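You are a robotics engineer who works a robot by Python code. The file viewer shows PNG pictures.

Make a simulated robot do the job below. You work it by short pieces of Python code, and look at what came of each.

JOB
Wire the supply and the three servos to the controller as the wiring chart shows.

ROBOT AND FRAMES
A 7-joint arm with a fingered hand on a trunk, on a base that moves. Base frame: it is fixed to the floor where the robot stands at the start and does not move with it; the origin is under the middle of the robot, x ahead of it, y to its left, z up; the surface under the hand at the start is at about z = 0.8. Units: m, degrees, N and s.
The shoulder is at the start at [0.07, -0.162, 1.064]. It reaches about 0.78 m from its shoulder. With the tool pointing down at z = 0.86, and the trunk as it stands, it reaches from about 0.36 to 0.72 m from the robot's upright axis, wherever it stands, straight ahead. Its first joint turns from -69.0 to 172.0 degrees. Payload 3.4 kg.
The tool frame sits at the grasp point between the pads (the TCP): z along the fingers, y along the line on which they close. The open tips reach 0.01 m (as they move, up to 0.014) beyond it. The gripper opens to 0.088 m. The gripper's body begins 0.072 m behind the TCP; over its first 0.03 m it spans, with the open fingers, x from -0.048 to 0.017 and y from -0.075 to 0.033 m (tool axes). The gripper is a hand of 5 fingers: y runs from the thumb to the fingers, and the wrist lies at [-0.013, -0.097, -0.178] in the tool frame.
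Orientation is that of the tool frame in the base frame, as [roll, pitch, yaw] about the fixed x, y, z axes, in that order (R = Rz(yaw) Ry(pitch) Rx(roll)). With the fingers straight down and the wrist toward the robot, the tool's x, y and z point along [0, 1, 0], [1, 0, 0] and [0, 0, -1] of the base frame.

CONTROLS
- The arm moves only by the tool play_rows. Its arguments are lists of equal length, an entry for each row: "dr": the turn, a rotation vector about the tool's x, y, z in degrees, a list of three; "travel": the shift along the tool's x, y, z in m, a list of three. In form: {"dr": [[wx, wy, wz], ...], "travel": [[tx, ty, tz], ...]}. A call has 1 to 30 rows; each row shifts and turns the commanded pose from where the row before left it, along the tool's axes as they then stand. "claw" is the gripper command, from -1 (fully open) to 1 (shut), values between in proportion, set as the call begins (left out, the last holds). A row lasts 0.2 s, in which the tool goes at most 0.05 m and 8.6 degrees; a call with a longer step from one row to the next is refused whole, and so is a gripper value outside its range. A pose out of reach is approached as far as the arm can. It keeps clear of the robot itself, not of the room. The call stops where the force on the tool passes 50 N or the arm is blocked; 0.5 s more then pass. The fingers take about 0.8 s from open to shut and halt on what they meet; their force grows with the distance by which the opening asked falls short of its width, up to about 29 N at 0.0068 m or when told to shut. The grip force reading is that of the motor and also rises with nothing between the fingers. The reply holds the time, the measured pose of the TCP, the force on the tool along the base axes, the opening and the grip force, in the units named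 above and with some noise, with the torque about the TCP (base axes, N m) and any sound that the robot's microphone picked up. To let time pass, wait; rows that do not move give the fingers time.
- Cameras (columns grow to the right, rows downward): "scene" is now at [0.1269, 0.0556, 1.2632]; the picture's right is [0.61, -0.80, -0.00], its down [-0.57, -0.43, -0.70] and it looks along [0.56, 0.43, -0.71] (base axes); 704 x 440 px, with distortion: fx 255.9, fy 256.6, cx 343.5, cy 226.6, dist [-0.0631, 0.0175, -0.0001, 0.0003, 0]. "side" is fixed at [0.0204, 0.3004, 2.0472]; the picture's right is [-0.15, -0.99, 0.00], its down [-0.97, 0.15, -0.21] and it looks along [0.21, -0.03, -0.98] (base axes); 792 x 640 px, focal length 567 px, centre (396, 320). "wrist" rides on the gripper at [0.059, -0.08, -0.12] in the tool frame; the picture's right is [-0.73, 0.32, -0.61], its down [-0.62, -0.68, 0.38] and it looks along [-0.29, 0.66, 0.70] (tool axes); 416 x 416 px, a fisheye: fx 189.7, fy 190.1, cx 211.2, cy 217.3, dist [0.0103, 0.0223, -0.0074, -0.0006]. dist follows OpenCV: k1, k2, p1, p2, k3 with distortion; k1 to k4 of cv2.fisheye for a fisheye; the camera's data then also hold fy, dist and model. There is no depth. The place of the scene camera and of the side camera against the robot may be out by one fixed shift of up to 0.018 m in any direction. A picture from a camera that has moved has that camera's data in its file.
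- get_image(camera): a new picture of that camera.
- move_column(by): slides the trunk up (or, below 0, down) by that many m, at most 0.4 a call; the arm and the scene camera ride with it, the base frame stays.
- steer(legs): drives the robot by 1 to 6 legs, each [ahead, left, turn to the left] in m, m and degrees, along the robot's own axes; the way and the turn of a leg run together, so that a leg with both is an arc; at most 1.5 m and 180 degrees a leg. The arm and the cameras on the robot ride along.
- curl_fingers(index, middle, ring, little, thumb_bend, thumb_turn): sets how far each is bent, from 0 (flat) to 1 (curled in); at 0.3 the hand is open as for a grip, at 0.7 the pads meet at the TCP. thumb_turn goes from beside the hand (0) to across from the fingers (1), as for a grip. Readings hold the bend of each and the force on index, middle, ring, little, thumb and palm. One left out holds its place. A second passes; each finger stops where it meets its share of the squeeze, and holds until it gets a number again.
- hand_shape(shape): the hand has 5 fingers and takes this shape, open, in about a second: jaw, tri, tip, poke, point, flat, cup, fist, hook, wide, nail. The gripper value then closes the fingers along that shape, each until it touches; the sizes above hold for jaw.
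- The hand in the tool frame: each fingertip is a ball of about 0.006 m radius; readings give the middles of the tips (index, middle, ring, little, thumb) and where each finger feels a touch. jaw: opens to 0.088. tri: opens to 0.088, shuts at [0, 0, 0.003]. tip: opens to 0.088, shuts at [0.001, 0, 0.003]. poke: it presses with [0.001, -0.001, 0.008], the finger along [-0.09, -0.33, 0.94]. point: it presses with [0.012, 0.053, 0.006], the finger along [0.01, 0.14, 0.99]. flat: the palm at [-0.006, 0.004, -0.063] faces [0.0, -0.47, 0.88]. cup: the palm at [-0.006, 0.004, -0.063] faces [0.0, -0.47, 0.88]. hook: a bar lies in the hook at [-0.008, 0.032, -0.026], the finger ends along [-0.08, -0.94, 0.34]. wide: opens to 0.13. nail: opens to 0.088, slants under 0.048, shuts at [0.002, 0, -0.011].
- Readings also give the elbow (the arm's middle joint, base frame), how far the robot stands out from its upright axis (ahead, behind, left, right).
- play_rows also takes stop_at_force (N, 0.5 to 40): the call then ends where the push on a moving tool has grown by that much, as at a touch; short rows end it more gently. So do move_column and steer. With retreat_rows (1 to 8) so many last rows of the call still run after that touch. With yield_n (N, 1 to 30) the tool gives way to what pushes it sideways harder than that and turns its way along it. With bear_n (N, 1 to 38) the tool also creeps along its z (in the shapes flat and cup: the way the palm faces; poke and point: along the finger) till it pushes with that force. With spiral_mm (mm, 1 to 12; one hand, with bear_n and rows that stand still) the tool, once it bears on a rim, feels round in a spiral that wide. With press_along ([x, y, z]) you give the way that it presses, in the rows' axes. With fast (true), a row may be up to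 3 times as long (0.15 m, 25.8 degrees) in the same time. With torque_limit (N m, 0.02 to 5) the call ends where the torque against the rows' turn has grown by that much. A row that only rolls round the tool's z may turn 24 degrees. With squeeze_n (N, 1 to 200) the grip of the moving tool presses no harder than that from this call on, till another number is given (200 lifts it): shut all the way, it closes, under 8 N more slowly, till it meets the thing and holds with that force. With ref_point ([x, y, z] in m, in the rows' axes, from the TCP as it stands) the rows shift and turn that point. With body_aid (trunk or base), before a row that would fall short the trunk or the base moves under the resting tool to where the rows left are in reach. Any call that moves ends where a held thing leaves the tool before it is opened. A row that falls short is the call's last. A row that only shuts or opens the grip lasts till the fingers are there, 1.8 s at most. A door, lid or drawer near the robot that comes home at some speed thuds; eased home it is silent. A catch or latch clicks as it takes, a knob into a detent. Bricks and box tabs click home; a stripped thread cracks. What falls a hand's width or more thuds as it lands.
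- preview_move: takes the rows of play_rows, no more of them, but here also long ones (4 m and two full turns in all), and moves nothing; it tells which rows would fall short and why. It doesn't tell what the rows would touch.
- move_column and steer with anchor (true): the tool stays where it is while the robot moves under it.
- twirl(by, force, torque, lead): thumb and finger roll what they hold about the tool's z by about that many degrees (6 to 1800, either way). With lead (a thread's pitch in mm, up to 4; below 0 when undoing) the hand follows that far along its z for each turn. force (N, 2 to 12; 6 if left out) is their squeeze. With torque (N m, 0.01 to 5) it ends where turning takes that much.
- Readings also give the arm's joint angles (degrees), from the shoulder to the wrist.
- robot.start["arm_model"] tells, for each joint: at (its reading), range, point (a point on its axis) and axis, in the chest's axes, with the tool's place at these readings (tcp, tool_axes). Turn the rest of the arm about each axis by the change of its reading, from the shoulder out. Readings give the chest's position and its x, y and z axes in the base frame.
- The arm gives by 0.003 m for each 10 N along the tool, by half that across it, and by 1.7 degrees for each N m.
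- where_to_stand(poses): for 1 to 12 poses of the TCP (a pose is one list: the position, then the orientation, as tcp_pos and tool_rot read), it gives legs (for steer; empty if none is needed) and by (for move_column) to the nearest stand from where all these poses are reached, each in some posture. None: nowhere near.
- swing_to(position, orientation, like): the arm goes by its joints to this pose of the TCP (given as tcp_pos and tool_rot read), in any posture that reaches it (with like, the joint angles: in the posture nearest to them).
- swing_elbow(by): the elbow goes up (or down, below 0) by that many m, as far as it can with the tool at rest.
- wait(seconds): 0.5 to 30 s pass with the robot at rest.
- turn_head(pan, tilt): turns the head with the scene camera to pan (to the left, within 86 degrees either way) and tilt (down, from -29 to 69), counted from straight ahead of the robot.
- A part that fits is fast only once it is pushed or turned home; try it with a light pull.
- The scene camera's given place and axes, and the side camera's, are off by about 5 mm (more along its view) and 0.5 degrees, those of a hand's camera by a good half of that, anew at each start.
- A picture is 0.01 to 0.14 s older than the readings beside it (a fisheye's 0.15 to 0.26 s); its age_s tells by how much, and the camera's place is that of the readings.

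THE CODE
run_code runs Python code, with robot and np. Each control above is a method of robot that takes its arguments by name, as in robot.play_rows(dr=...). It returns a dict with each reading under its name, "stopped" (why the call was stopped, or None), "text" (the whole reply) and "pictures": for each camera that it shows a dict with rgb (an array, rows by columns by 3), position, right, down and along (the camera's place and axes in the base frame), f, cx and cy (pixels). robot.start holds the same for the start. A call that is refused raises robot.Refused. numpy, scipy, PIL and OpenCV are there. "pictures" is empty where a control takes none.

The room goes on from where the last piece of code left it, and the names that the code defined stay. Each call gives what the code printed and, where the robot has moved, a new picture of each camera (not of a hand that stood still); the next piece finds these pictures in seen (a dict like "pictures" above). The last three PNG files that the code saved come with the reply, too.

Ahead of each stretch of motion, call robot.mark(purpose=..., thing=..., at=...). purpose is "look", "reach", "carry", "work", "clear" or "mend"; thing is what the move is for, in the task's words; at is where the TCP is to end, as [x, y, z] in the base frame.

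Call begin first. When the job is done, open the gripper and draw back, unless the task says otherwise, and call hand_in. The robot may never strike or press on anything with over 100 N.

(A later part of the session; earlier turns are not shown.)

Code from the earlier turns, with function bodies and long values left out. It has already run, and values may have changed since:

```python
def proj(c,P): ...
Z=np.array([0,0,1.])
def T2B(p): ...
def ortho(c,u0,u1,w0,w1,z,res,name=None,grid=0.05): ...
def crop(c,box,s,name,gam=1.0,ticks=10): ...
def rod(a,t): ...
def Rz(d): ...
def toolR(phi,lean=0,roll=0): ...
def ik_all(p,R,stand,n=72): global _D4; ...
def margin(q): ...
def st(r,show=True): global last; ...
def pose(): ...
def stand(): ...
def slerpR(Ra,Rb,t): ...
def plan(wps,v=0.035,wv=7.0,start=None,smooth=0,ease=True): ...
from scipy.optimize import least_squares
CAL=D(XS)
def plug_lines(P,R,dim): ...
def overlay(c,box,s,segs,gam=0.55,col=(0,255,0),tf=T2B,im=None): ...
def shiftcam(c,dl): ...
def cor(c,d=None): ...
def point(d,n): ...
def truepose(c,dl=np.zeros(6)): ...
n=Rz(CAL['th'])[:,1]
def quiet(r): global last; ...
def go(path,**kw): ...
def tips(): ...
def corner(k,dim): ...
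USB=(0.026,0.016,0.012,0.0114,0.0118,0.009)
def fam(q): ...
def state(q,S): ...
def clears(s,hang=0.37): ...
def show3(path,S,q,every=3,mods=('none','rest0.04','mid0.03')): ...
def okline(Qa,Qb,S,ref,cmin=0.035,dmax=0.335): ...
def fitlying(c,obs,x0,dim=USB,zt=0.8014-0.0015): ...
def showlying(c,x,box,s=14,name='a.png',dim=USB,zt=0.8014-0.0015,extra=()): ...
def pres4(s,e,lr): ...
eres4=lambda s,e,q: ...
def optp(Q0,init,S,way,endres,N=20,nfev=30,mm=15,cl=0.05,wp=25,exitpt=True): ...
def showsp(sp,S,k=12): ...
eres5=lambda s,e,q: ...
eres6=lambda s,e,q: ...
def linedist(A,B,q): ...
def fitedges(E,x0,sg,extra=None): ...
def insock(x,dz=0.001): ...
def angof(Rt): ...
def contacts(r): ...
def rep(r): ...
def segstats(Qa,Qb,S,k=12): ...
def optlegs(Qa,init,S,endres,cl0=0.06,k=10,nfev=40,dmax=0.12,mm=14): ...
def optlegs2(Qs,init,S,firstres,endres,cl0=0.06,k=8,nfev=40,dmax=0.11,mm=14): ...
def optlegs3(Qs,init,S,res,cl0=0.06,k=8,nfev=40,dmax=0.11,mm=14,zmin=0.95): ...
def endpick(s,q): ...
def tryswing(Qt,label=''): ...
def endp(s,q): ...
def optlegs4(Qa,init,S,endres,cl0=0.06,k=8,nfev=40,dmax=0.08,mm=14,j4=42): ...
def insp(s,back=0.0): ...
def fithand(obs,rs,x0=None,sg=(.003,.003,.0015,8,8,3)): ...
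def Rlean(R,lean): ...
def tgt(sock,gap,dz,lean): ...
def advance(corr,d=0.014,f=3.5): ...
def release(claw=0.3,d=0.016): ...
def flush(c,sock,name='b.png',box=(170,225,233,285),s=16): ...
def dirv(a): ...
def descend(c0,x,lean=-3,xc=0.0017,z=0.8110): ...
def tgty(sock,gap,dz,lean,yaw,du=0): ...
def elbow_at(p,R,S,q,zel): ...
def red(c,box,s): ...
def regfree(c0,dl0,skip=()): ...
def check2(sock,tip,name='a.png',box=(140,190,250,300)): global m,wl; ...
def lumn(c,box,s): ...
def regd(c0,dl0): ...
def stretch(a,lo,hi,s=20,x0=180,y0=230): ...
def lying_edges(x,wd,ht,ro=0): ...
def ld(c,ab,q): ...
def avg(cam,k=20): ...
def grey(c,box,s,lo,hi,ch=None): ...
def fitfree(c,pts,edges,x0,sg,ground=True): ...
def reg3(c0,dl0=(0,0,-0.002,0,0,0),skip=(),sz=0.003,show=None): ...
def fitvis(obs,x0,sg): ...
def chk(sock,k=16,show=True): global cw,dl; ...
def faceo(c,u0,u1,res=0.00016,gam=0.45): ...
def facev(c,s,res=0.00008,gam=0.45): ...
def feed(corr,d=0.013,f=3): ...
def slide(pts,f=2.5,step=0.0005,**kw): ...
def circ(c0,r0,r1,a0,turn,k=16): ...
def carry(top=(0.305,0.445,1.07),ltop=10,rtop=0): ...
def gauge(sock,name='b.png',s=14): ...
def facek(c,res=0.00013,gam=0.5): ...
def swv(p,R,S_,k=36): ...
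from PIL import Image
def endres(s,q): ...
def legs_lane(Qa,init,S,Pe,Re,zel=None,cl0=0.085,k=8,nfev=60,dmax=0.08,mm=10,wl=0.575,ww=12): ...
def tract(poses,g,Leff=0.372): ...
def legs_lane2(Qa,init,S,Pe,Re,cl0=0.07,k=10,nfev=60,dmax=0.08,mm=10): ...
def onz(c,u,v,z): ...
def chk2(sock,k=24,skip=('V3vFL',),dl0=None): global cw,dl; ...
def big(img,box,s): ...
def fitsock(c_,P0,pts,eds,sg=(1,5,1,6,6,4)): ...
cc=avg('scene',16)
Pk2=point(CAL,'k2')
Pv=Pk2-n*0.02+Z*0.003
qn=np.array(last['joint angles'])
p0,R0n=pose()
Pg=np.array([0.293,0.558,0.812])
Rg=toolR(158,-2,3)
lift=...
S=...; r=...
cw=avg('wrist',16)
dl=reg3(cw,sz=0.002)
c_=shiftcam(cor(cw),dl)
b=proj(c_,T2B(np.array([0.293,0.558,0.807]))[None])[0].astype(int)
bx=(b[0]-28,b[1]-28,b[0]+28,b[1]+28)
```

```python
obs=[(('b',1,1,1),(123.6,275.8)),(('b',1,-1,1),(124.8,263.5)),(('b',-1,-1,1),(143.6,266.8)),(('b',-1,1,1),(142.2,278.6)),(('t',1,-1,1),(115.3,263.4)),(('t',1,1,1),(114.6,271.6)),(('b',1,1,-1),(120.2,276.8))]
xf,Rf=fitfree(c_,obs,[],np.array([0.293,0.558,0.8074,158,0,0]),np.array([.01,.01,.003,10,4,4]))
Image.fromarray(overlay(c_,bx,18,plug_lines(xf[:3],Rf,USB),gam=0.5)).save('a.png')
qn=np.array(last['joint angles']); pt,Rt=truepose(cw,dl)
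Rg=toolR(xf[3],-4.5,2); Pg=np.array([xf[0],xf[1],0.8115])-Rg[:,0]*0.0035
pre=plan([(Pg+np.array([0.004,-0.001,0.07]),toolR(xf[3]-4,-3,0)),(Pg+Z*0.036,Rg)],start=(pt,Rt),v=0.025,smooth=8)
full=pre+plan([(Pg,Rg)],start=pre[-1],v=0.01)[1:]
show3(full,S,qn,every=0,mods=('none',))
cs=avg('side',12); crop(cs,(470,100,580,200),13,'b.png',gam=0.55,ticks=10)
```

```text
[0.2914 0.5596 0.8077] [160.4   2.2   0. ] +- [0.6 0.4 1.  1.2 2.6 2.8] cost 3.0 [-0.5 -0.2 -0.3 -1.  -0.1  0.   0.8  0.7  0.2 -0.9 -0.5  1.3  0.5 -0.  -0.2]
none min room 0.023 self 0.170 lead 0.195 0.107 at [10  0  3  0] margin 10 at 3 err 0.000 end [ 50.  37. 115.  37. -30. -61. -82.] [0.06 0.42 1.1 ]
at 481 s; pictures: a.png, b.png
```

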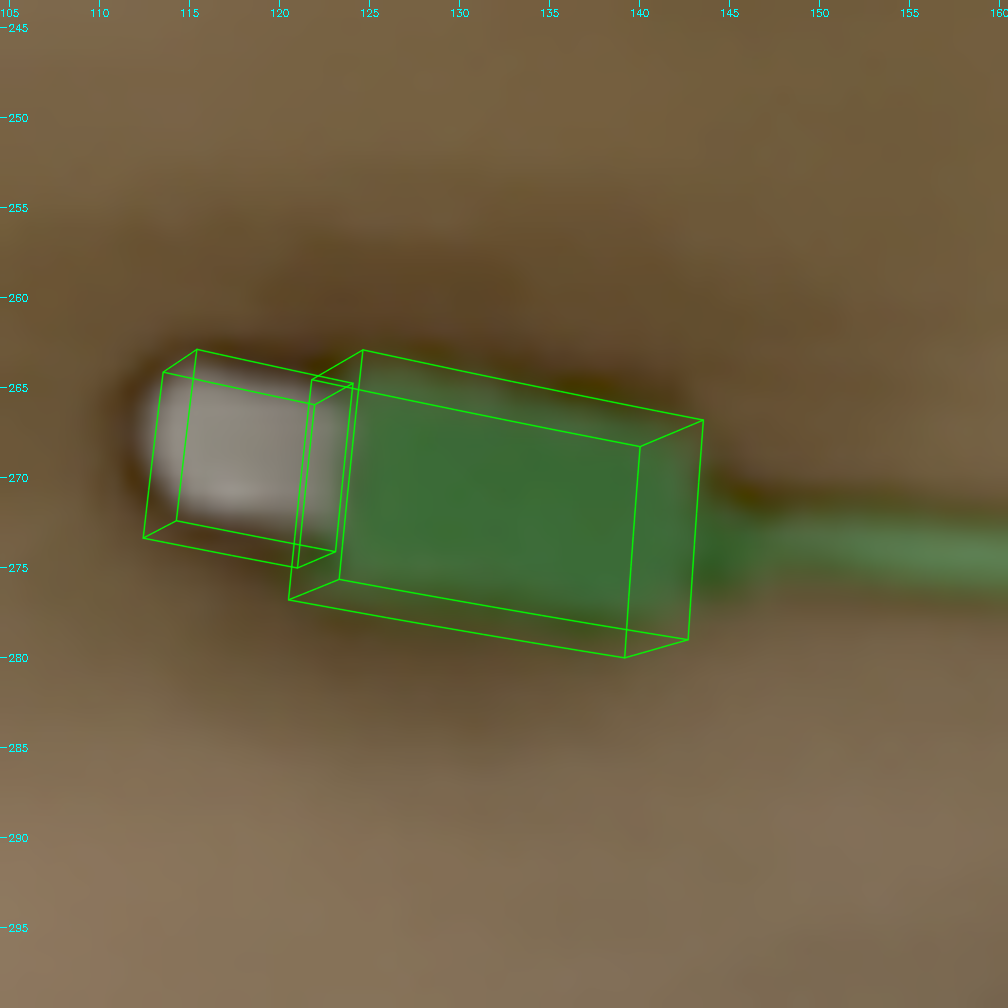

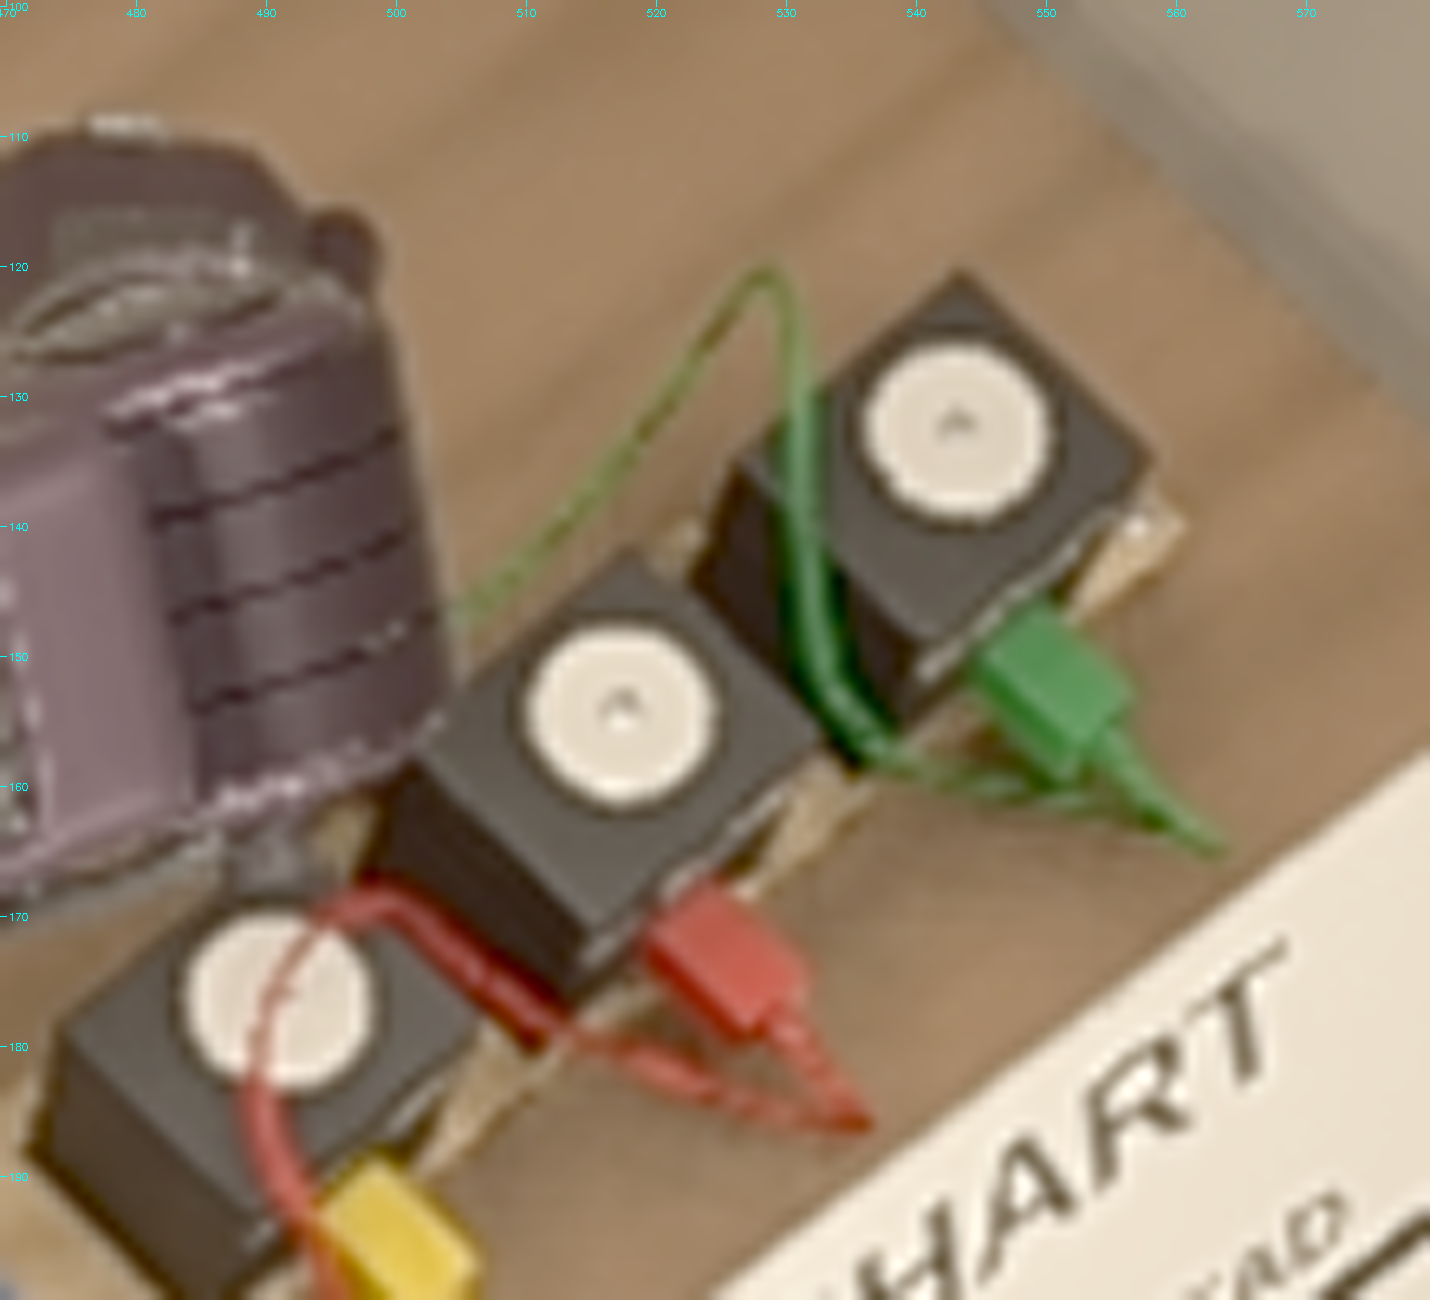

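```python
p0,R0n=pose()
car=plan([(Pg+np.array([0.005,0,0.06]),toolR(156,0,0)),((0.33,0.52,1.02),toolR(125,4,0)),((0.30,0.44,1.02),toolR(100,8,0)),((0.17,0.425,0.92),toolR(90,6,2)),((0.125,0.418,0.88),toolR(89,2,2)),((0.125,0.42,0.833),toolR(89,-3,2))],start=(Pg,Rg),smooth=6)
for by in (0.0,0.03,0.05):
    qb=elbow_at(p0,R0n,S,qn,state(qn,S)['el'][2]+by); print(by,qb.round())
    e=show3(full,S,qb,every=0,mods=('none',))[0]; show3(car,S,e,every=0,mods=('none',))
```

```text
0.0 [ 71.  22. 105.  78. -37. -61. -72.]
none min room 0.024 self 0.170 lead 0.195 0.107 at [10  0  3  0] margin 10 at 3 err 0.000 end [ 51.  37. 115.  37. -31. -61. -82.] [0.06 0.42 1.1 ]
none min room 0.023 self 0.104 lead 0.029 0.107 at [14 18 14 10] margin 10 at 17 err 0.000 end [ 59. -13. 119. 119. -22. -49. -38.] [-0.19  0.5   1.09]
0.03 [ 78.  24. 112.  78. -42. -55. -79.]
none min room 0.028 self 0.178 lead 0.195 0.107 at [10  0  3  0] margin 14 at 3 err 0.000 end [ 54.  39. 124.  37. -40. -59. -85.] [0.06 0.42 1.11]
none min room 0.023 self 0.115 lead 0.029 0.107 at [14 18 14 10] margin 14 at 17 err 0.000 end [ 65.  -9. 126. 119. -18. -47. -48.] [-0.18  0.52  1.11]
0.05 [ 82.  26. 116.  78. -45. -52. -84.]
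none min room 0.031 self 0.182 lead 0.195 0.107 at [10  0  3  0] margin 17 at 10 err 0.000 end [ 57.  40. 130.  37. -46. -57. -88.] [0.06 0.42 1.12]
none min room 0.023 self 0.122 lead 0.029 0.107 at [14 18 14 10] margin 16 at 17 err 0.000 end [ 68.  -7. 129. 119. -16. -45. -54.] [-0.17  0.53  1.13]
at 481 s; pictures: none, as the robot has not moved
```

```python
robot.mark(purpose='reach',thing='the other plug of the green lead',at=T2B(Pg).tolist())
r=go(pre,claw=0.45,squeeze_n=14)
S=stand(); cw=avg('wrist',24); dl=reg3(cw,dl0=tuple(dl),sz=0.002); c_=shiftcam(cor(cw),dl)
b=proj(c_,T2B(xf[:3])[None])[0].astype(int); bx=(b[0]-30,b[1]-30,b[0]+30,b[1]+30)
Image.fromarray(np.hstack([crop(cw,bx,16,None,gam=0.5,ticks=5),overlay(c_,bx,16,plug_lines(xf[:3],Rf,USB),gam=0.5)])).save('a.png')
print(np.round(clears(state(np.array(last['joint angles']),S))[:2],3)); tips()
```

```text
t 482.6 stop  p [0.2972 0.557  0.8468] phi 160.3 zdir [-0.089 -0.001 -0.996] F [ 0.  -0.5 -0.3] w 0.0234 gf 0.0
   q [56.2, 34.1, 109.9, 49.3, -30.7, -69.5, -82.8] el [0.041 0.442 1.113] stand [-0.31   0.177 90.05   1.258]
[-1.42 -1.57 -0.57 -0.02 -0.17  0.01] [0.26 0.33 0.42] TCP [0.2955 0.5572 0.8472] raw [0.2966 0.5588 0.8476] [('CtR', 0.1), ('V1tF', -0.3), ('V1tL', -0.4), ('V1tR', -0.3), ('V1vFL', -0.4), ('V1bL', 0.4), ('V2tF', -0.3), ('V2tL', 0.8), ('V2vFL', -0.1)]
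[0.045 0.178]
   tips [0.007, 0.0174, 0.0041] [-0.0004, -0.0188, 0.0026] touch None [0.0, 0.0, 0.0, 0.0, 0.1, 0.1]
at 483 s; pictures: scene, wrist, side, a.png
```

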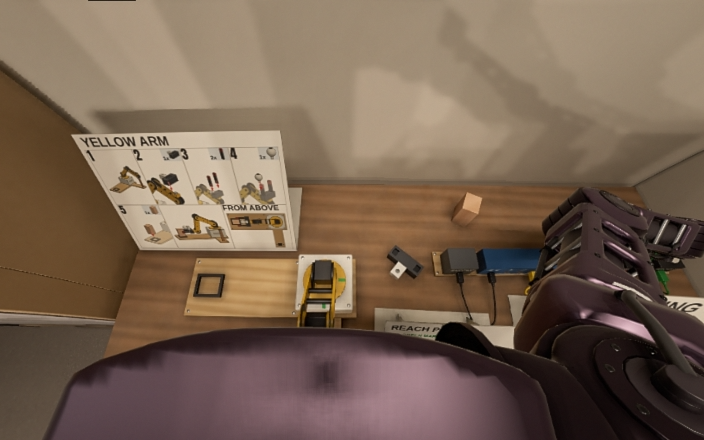

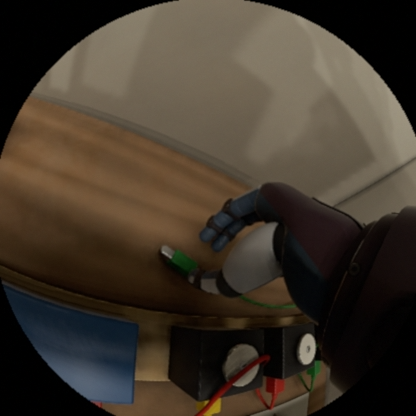

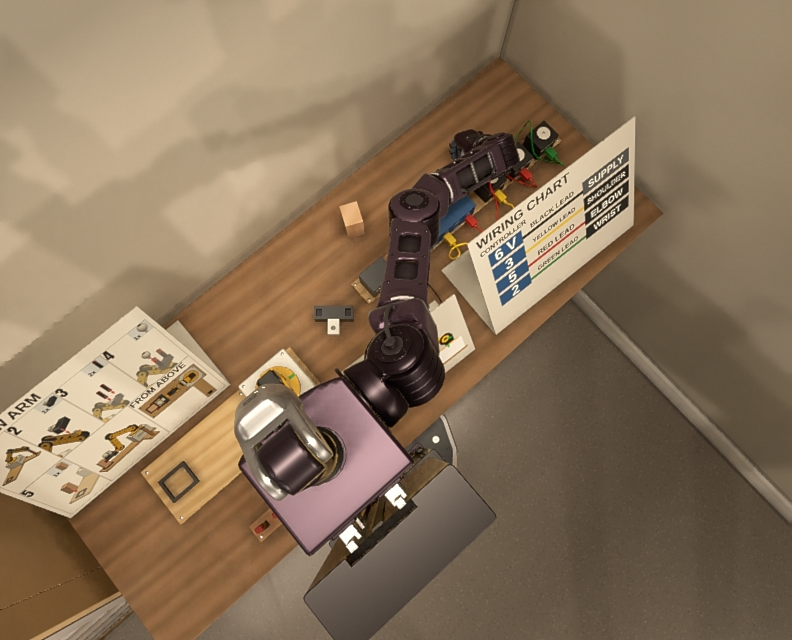

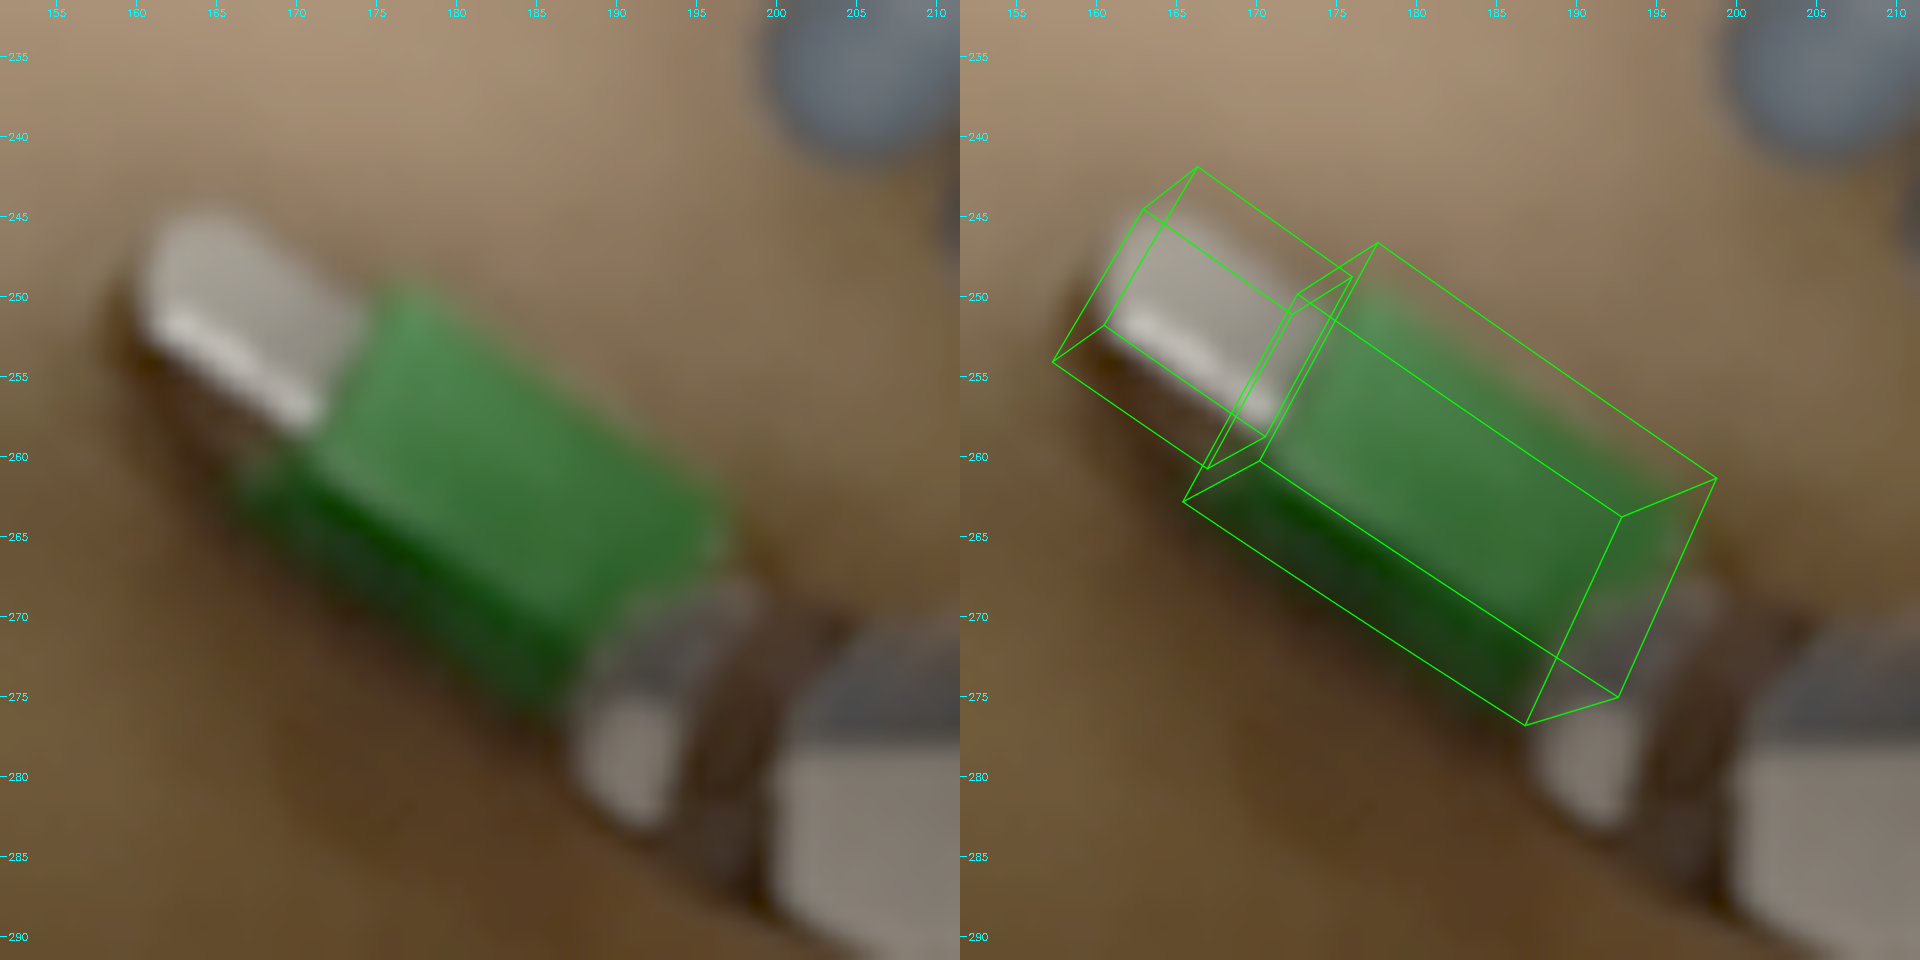

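```python
cw=avg('wrist',60); c_=shiftcam(cor(cw),dl)
f=cw['f32']; box=(154,238,204,282); lum=f@np.array([.3,.59,.11])
Image.fromarray(np.hstack([big(255*np.clip(f/150,0,1)**0.55,box,19),big(np.clip(np.log(lum+1)-np.log(8),0,3)*88,box,19)])).save('a.png')
ims=[]
for ro in (0,-25,25,90):
    R_=Rz(160.4)@rod(np.array([1.,0,0]),np.radians(ro)); allc=np.array([corner((t,a,b,d),USB) for t in 'bt' for a in (-1,1) for b in (-1,1) for d in (-1,1)])
    zc=0.8014-(allc@R_.T)[:,2].min()
    P_=onz(c_,181.3,263.5,zc); ims.append(overlay(c_,box,9,plug_lines(P_,R_,USB),gam=0.5)); print(ro,P_.round(4))
Image.fromarray(np.hstack(ims)).save('b.png')
```

```text
0 [0.2908 0.5582 0.8074]
-25 [0.2896 0.5573 0.8102]
25 [0.2896 0.5573 0.8102]
90 [0.29   0.5575 0.8094]
at 483 s; pictures: a.png, b.png
```

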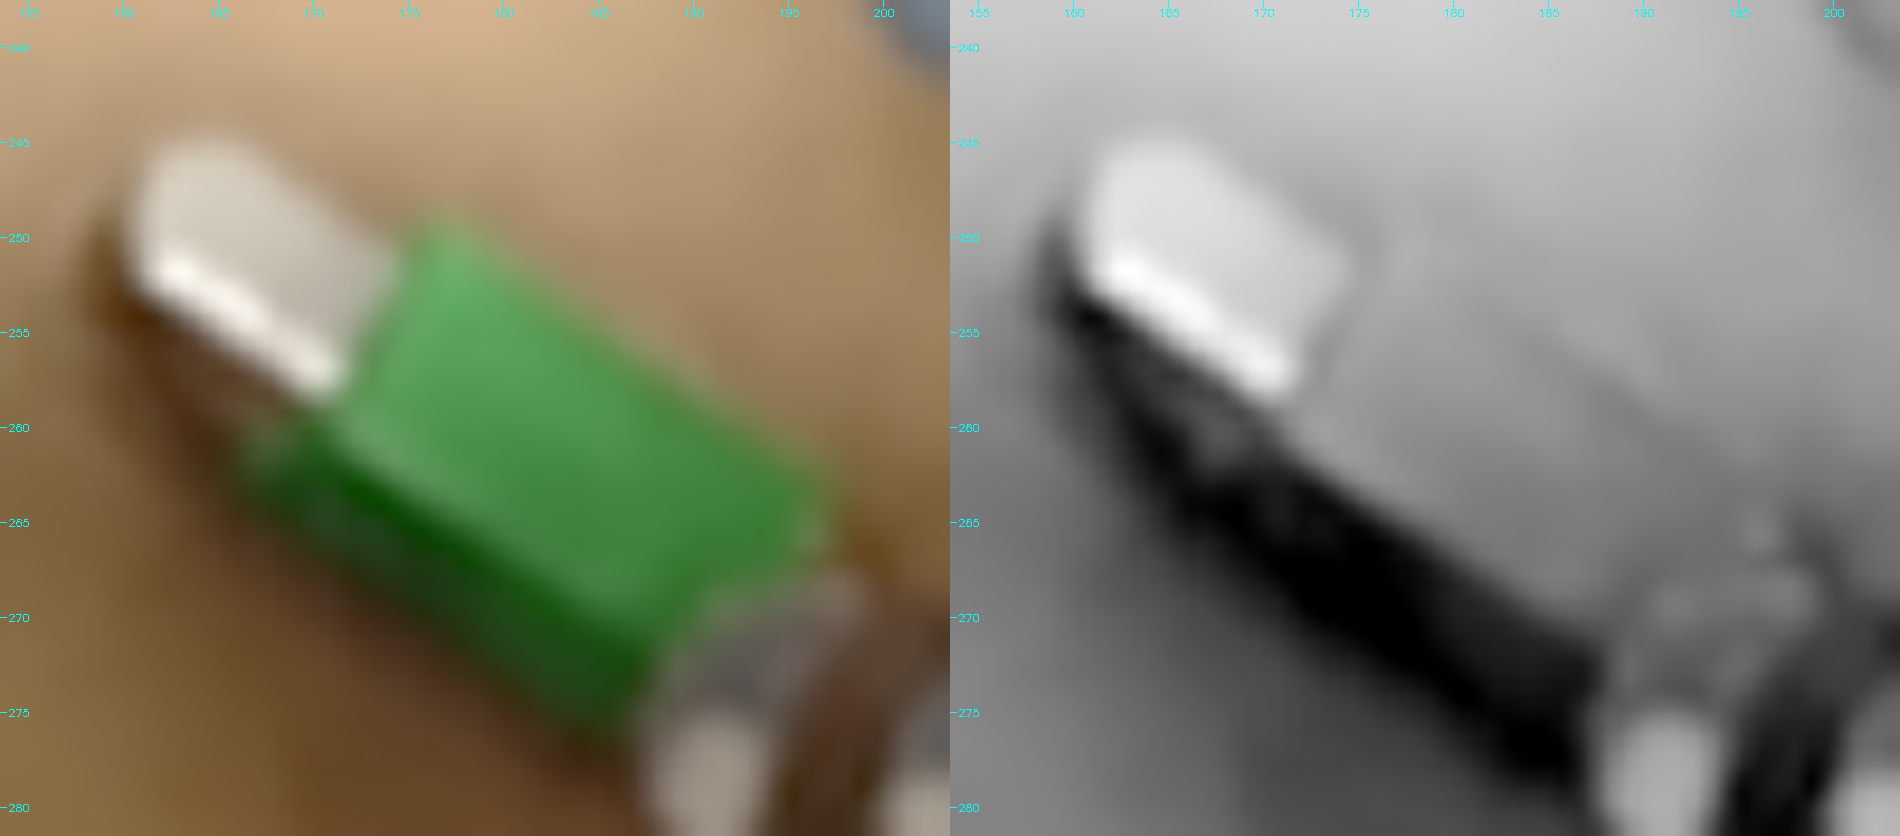

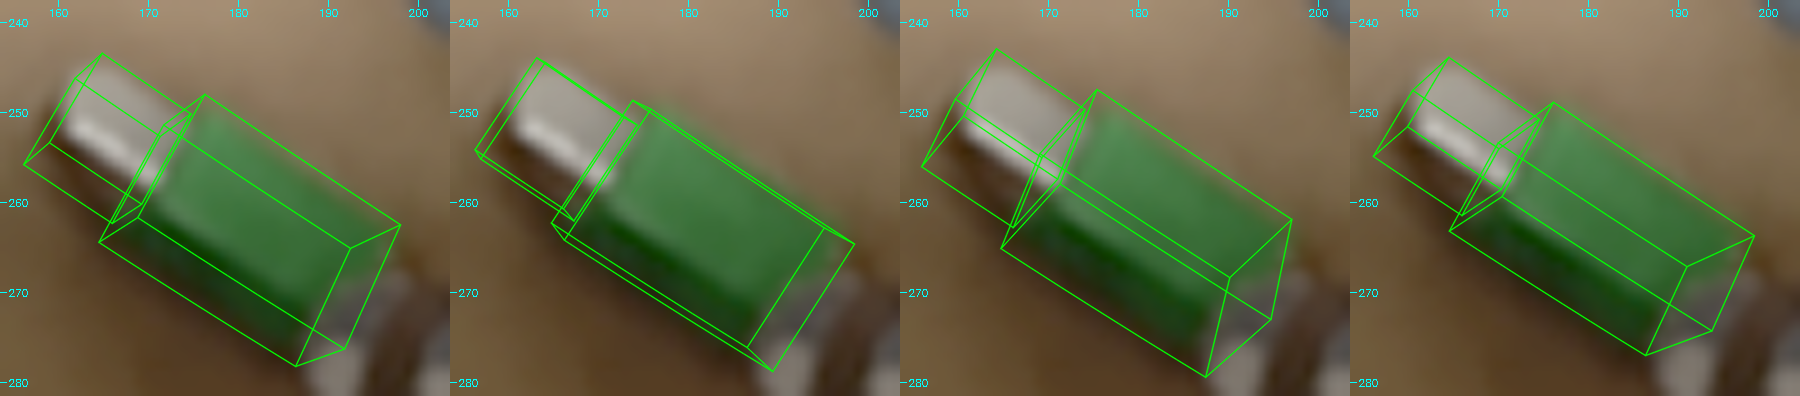

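```python
USBs=(0.026,0.012,0.016,0.0114,0.009,0.0118)
obs=[(('b',1,1,1),(170.6,260.2)),(('b',1,-1,1),(176.8,248.0)),(('b',-1,-1,1),(198.4,262.8)),(('b',1,1,-1),(165.5,262.7)),(('t',1,-1,1),(165.2,243.6)),(('t',1,1,1),(160.3,252.2))]
xs=fitlying(c_,obs,[0.29,0.558,160],dim=USBs,zt=0.8014); x0_=fitlying(c_,obs,[0.29,0.558,160],dim=USB,zt=0.8014)
Image.fromarray(overlay(c_,box,19,plug_lines(np.array([xs[0],xs[1],0.8094]),Rz(xs[2]),USBs),gam=0.5)).save('a.png')
pt,Rt=truepose(cw,dl); Rg=toolR(xs[2],-4.5,2); ey=toolR(xs[2])[:,1]; ex=toolR(xs[2])[:,0]
th=np.array([-0.0004,-0.0188,0.0029]); piv=np.array([xs[0],xs[1],0.8014])+ey*0.006-ex*0.001
def T_(s,z): return piv+ey*s*1e-3+Z*z*1e-3-Rg@th
for s_,z_ in ((-22,11),(-18,12.5),(-13,16.5),(-8,19),(-2,20)): print(T_(s_,z_).round(4))
print(pt.round(4)); print('index bottom at start',(T_(-22,11)+Rg@np.array([0.007,0.0174,0.0041]))[2]-0.006-0.8014)
```

```text
plug [  0.2906   0.5581 161.8595] res [ 0.5 -0.9 -0.3  0.6  0.6  0.1 -0.3  0.4 -0.5  0.3  0.1 -0.4]
plug [  0.2916   0.5588 159.1845] res [-1.   0.7  0.5 -0.5  0.3 -0.5 -0.2  1.   0.8 -0.9 -0.3  0.2]
[0.2923 0.5606 0.8147]
[0.2935 0.5644 0.8162]
[0.2951 0.5691 0.8202]
[0.2966 0.5739 0.8227]
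[0.2985 0.5796 0.8237]
[0.2955 0.5572 0.8472]
index bottom at start 0.0031213097972073722
at 483 s; pictures: a.png
```

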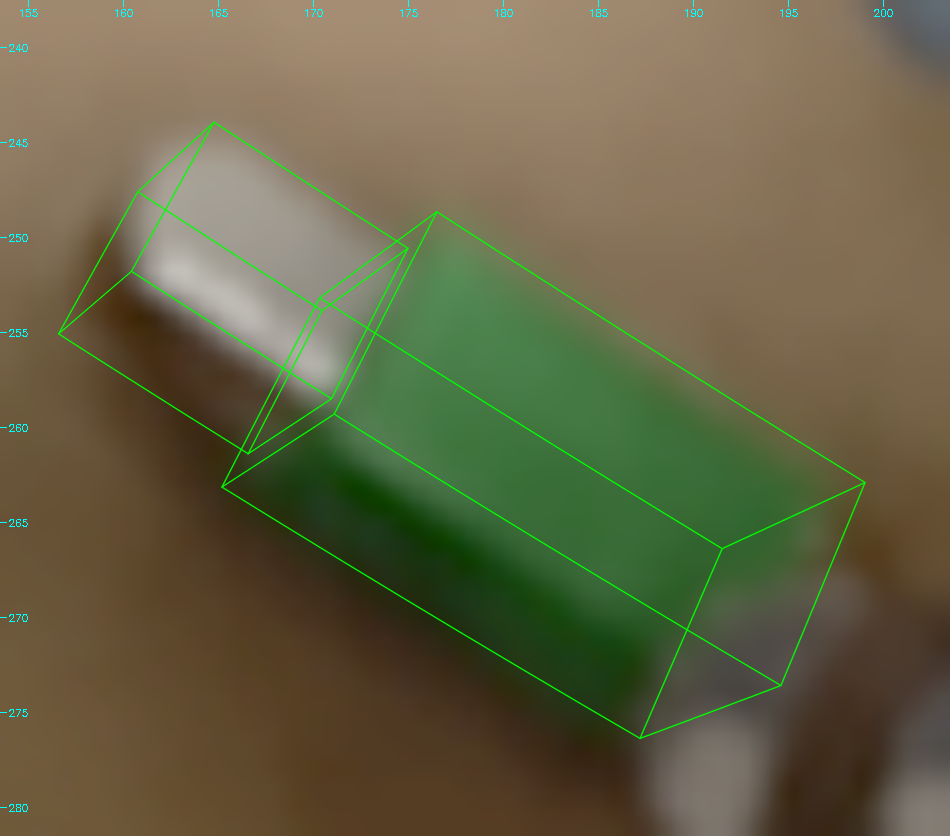

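```python
robot.mark(purpose='mend',thing='green plug standing on its narrow side, to be tipped flat',at=T2B(T_(-2,20)).tolist())
dn=plan([(T_(-22,22),Rg),(T_(-22,11),Rg)],start=(pt,Rt),v=0.008)
arc=[(T_(s_,z_),Rg) for s_,z_ in ((-20,11.3),(-18,12.5),(-15.5,14.6),(-13,16.5),(-10.5,18),(-8,19),(-5,19.7),(-2,20))]
show3(dn+arc,S,np.array(last['joint angles']),every=0,mods=('none',))
r=go(dn+arc,stop_at_force=4); tips()
cw=avg('wrist',40); dl=reg3(cw,dl0=tuple(dl),sz=0.002); c_=shiftcam(cor(cw),dl)
crop(cw,(150,220,235,300),12,'a.png',gam=0.45,ticks=5)
```

```text
none min room 0.022 self 0.177 lead 1.000 1.000 at [13  0  0  0] margin 12 at 0 err 0.000 end [ 51.  40. 111.  29. -31. -58. -76.] [0.07 0.41 1.11]
t 486.9 stop  p [0.3002 0.5793 0.8239] phi 161.8 zdir [-0.087 -0.006 -0.996] F [ 0.4 -0.   0.7] w 0.0234 gf 0.1
   q [51.1, 39.5, 109.9, 30.4, -30.3, -59.7, -76.7] el [0.063 0.412 1.109] stand [-0.31   0.177 90.05   1.258]
   tips [0.007, 0.0174, 0.0041] [-0.0004, -0.0188, 0.0026] touch None [0.1, 0.0, 0.1, 0.1, 0.1, 0.0]
[-0.2  -1.88 -3.3   0.49 -0.19  0.23] [0.2  0.3  0.35] TCP [0.2992 0.5795 0.8227] raw [0.2992 0.5801 0.8253] [('CtB', 0.6), ('CtR', -0.0), ('CvBR', 0.2), ('CbB', -0.3), ('V1tB', -0.2), ('V1tL', -0.5), ('V1tR', -0.6), ('V1vBL', -0.2), ('V1vBR', 0.5), ('V1bL', 0.2), ('V1bB', -0.0), ('V2tB', 0.1), ('V2tL', 0.6), ('V2vBL', 0.0)]
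at 487 s; pictures: scene, wrist, side, a.png
```

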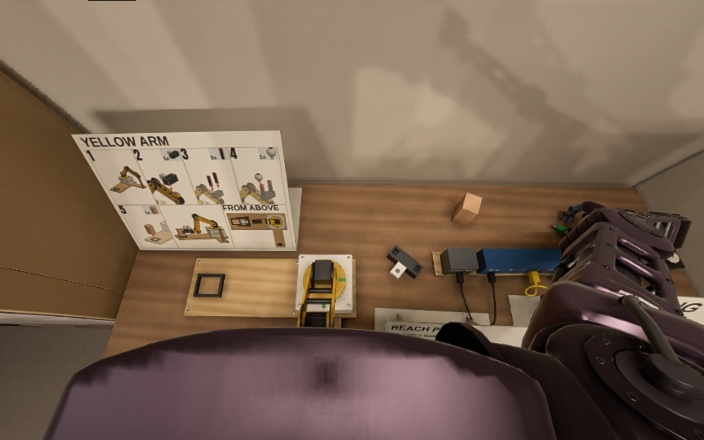

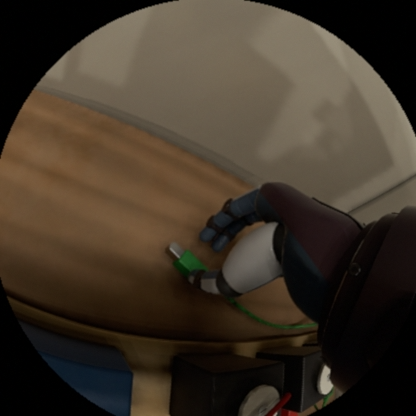

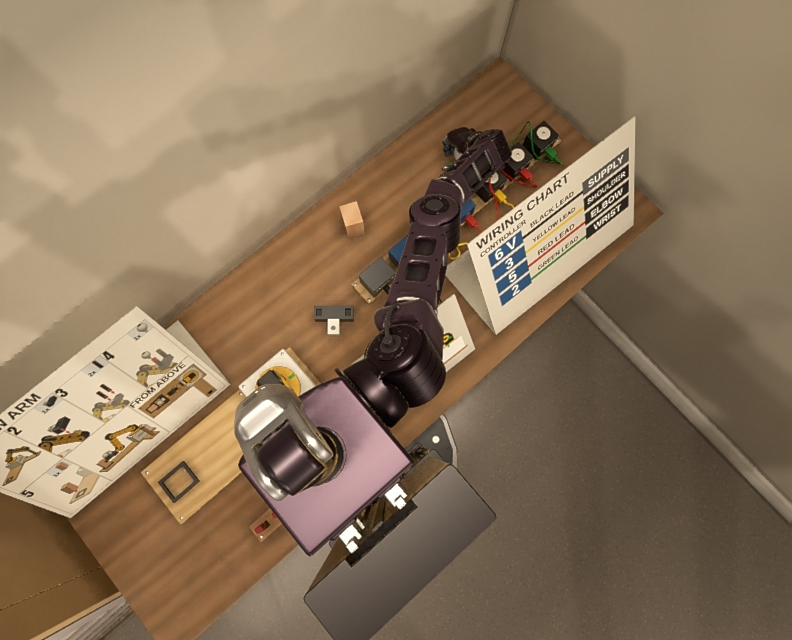

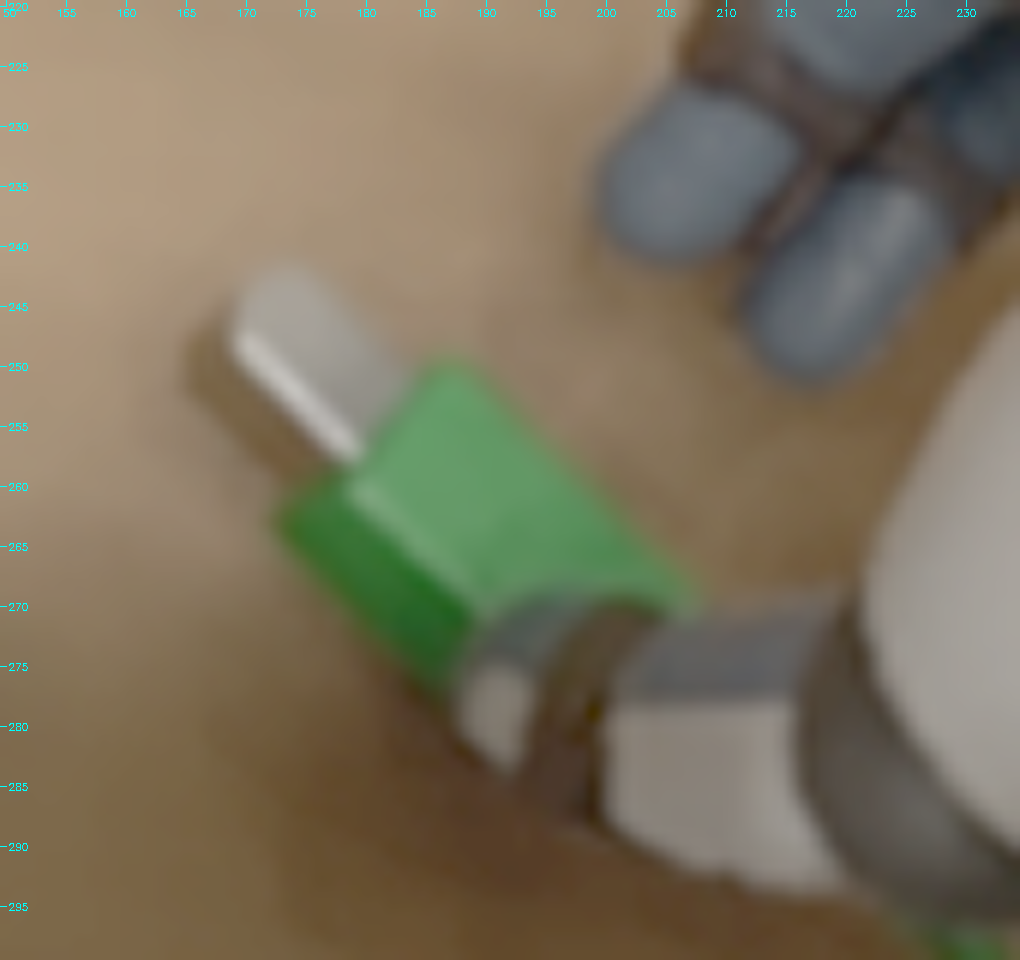

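```python
obs=[(('b',1,1,1),(178.0,260.2)),(('b',1,-1,1),(187.2,248.3)),(('b',-1,-1,1),(209.0,269.3)),(('b',1,1,-1),(171.8,263.0)),(('t',1,-1,1),(174.6,240.3)),(('t',1,1,1),(168.8,248.3)),(('t',1,1,-1),(164.2,251.0))]
def fitroll(c,obs,x0,dim,sg):
    def Rp(x): return Rz(x[2])@rod(np.array([0,1.,0]),np.radians(-x[3]))@rod(np.array([1.,0,0]),np.radians(x[4]))
    allc=np.array([corner((t,a,b,d),dim) for t in 'bt' for a in (-1,1) for b in (-1,1) for d in (-1,1)])
    def P(x): return np.array([x[0],x[1],0.8014-(allc@Rp(x).T)[:,2].min()])
    def f(x): return np.r_[np.ravel([(proj(c,T2B(P(x)+Rp(x)@corner(k,dim))[None])[0]-q)/0.6 for k,q in obs]),(x-x0)/sg]
    s=least_squares(f,x0+[0,0,0,0.5,0.5],x_scale=sg); print(P(s.x).round(4),s.x[2:].round(1),'cost %.1f'%s.cost); return P(s.x),Rp(s.x),s.x
Ps,Rs_,xs=fitroll(c_,obs,np.array([0.295,0.57,150,0,0]),USBs,np.array([.02,.02,20,3,15]))
fitroll(c_,obs,np.array([0.295,0.57,150,0,0]),USB,np.array([.02,.02,20,3,15]))
Image.fromarray(overlay(c_,(155,232,220,290),15,plug_lines(Ps,Rs_,USBs),gam=0.45)).save('a.png')
pt,Rt=truepose(cw,dl); thumb=pt+Rt@th; ey=toolR(xs[2])[:,1]; ex=toolR(xs[2])[:,0]
print('thumb rel. plug centre: along %.1f across %.1f height %.1f'%((thumb-Ps)@ex*1e3,(thumb-Ps)@ey*1e3,(thumb[2]-0.8014)*1e3))
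```

```text
[0.2922 0.571  0.81  ] [151.9   0.5  -5.4] cost 6.2
[0.2928 0.5712 0.8083] [149.2   0.5   5.5] cost 13.7
thumb rel. plug centre: along -5.7 across -7.8 height 18.8
at 487 s; pictures: a.png
```

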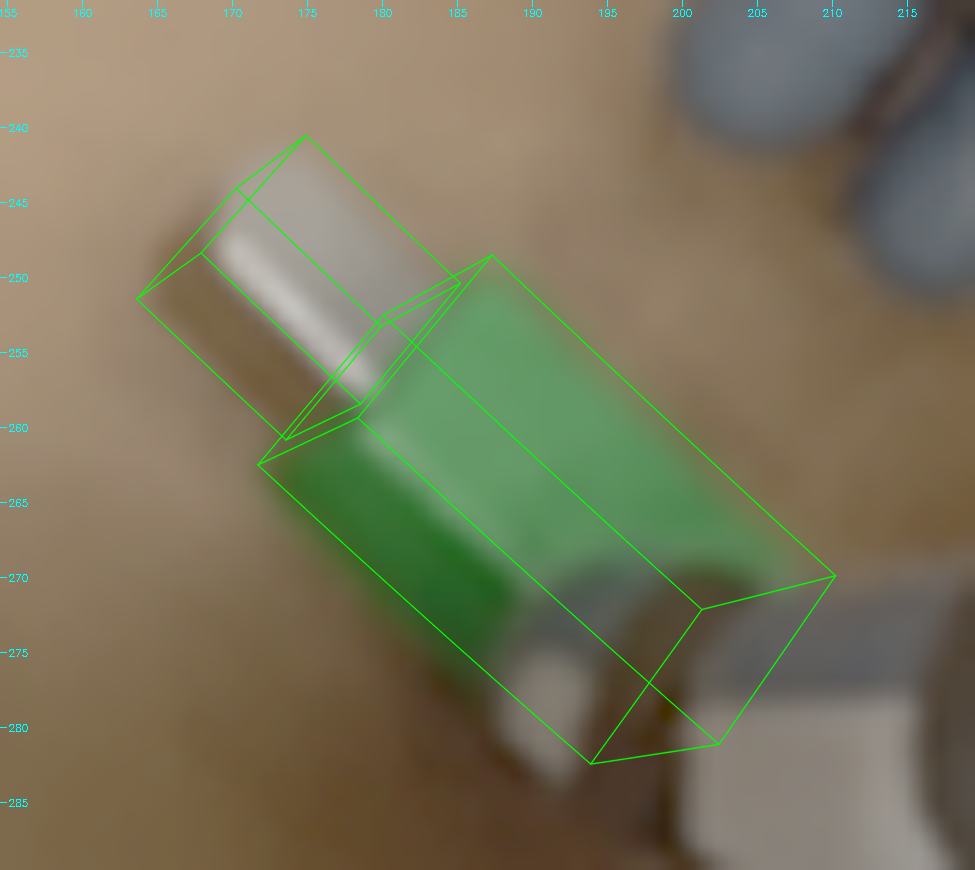

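```python
Rg=toolR(xs[2]+1,-3.5,2); piv=np.array([Ps[0],Ps[1],0.8014])+ey*0.006-ex*0.0005
robot.mark(purpose='mend',thing='green plug standing on its narrow side, to be rolled flat',at=T2B(T_(11,18)).tolist())
Rm=slerpR(Rt,Rg,0.4)
pth=[(pt,Rt),(pt+Z*0.004,Rt),(piv+ey*-0.009-ex*0.003+Z*0.0245-Rm@th,Rm),(T_(-4,24.5),Rg),(T_(-3,23),Rg)]+[(T_(-3,z_),Rg) for z_ in (21.8,20.6,19.4,18.2)]
r=go(pth,stop_at_force=2); tips()
cw=avg('wrist',24); dl=reg3(cw,dl0=tuple(dl),sz=0.002); c_=shiftcam(cor(cw),dl); pt,Rt=truepose(cw,dl); thumb=pt+Rt@th
print('thumb rel. pivot: along %.1f across %.1f height %.1f'%((thumb-piv)@ex*1e3,(thumb-piv)@ey*1e3,(thumb[2]-0.8014)*1e3))
Image.fromarray(np.hstack([crop(cw,(155,240,220,305),14,None,gam=0.45,ticks=5),overlay(c_,(155,240,220,305),14,plug_lines(Ps,Rs_,USBs),gam=0.45)])).save('a.png')
```

```text
t 489.2 stop stopped in row 8: the force on the tool  p [0.3023 0.5905 0.8243] phi 152.7 zdir [-0.08  -0.018 -0.997] F [-0.8 -1.   1. ] w 0.0234 gf 0.1
   q [54.7, 36.1, 111.2, 35.1, -36.1, -54.2, -69.4] el [0.049 0.43  1.116] stand [-0.311  0.177 90.05   1.256]
   tips [0.007, 0.0174, 0.0041] [-0.0004, -0.0188, 0.0026] touch [None, None, None, None, [-0.0008, -0.0217, 0.0098]] [0.0, 0.1, 0.1, 0.0, 0.5, 0.0]
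[-0.01  1.23 -4.28 -0.44 -0.11 -0.18] [0.29 0.52 0.45] TCP [0.3024 0.5906 0.8222] raw [0.302  0.5906 0.8266] [('CvBR', -0.4), ('CbB', 0.2), ('V1tB', -0.7), ('V1tR', -0.4), ('V1vBL', 0.9), ('V1vBR', -0.1), ('V1bL', 0.2), ('V2tL', 0.6), ('V2vBL', -0.8), ('V2vBR', 0.1), ('V2bB', 0.6)]
thumb rel. pivot: along 0.2 across -2.9 height 18.9
at 489 s; pictures: scene, wrist, side, a.png
```

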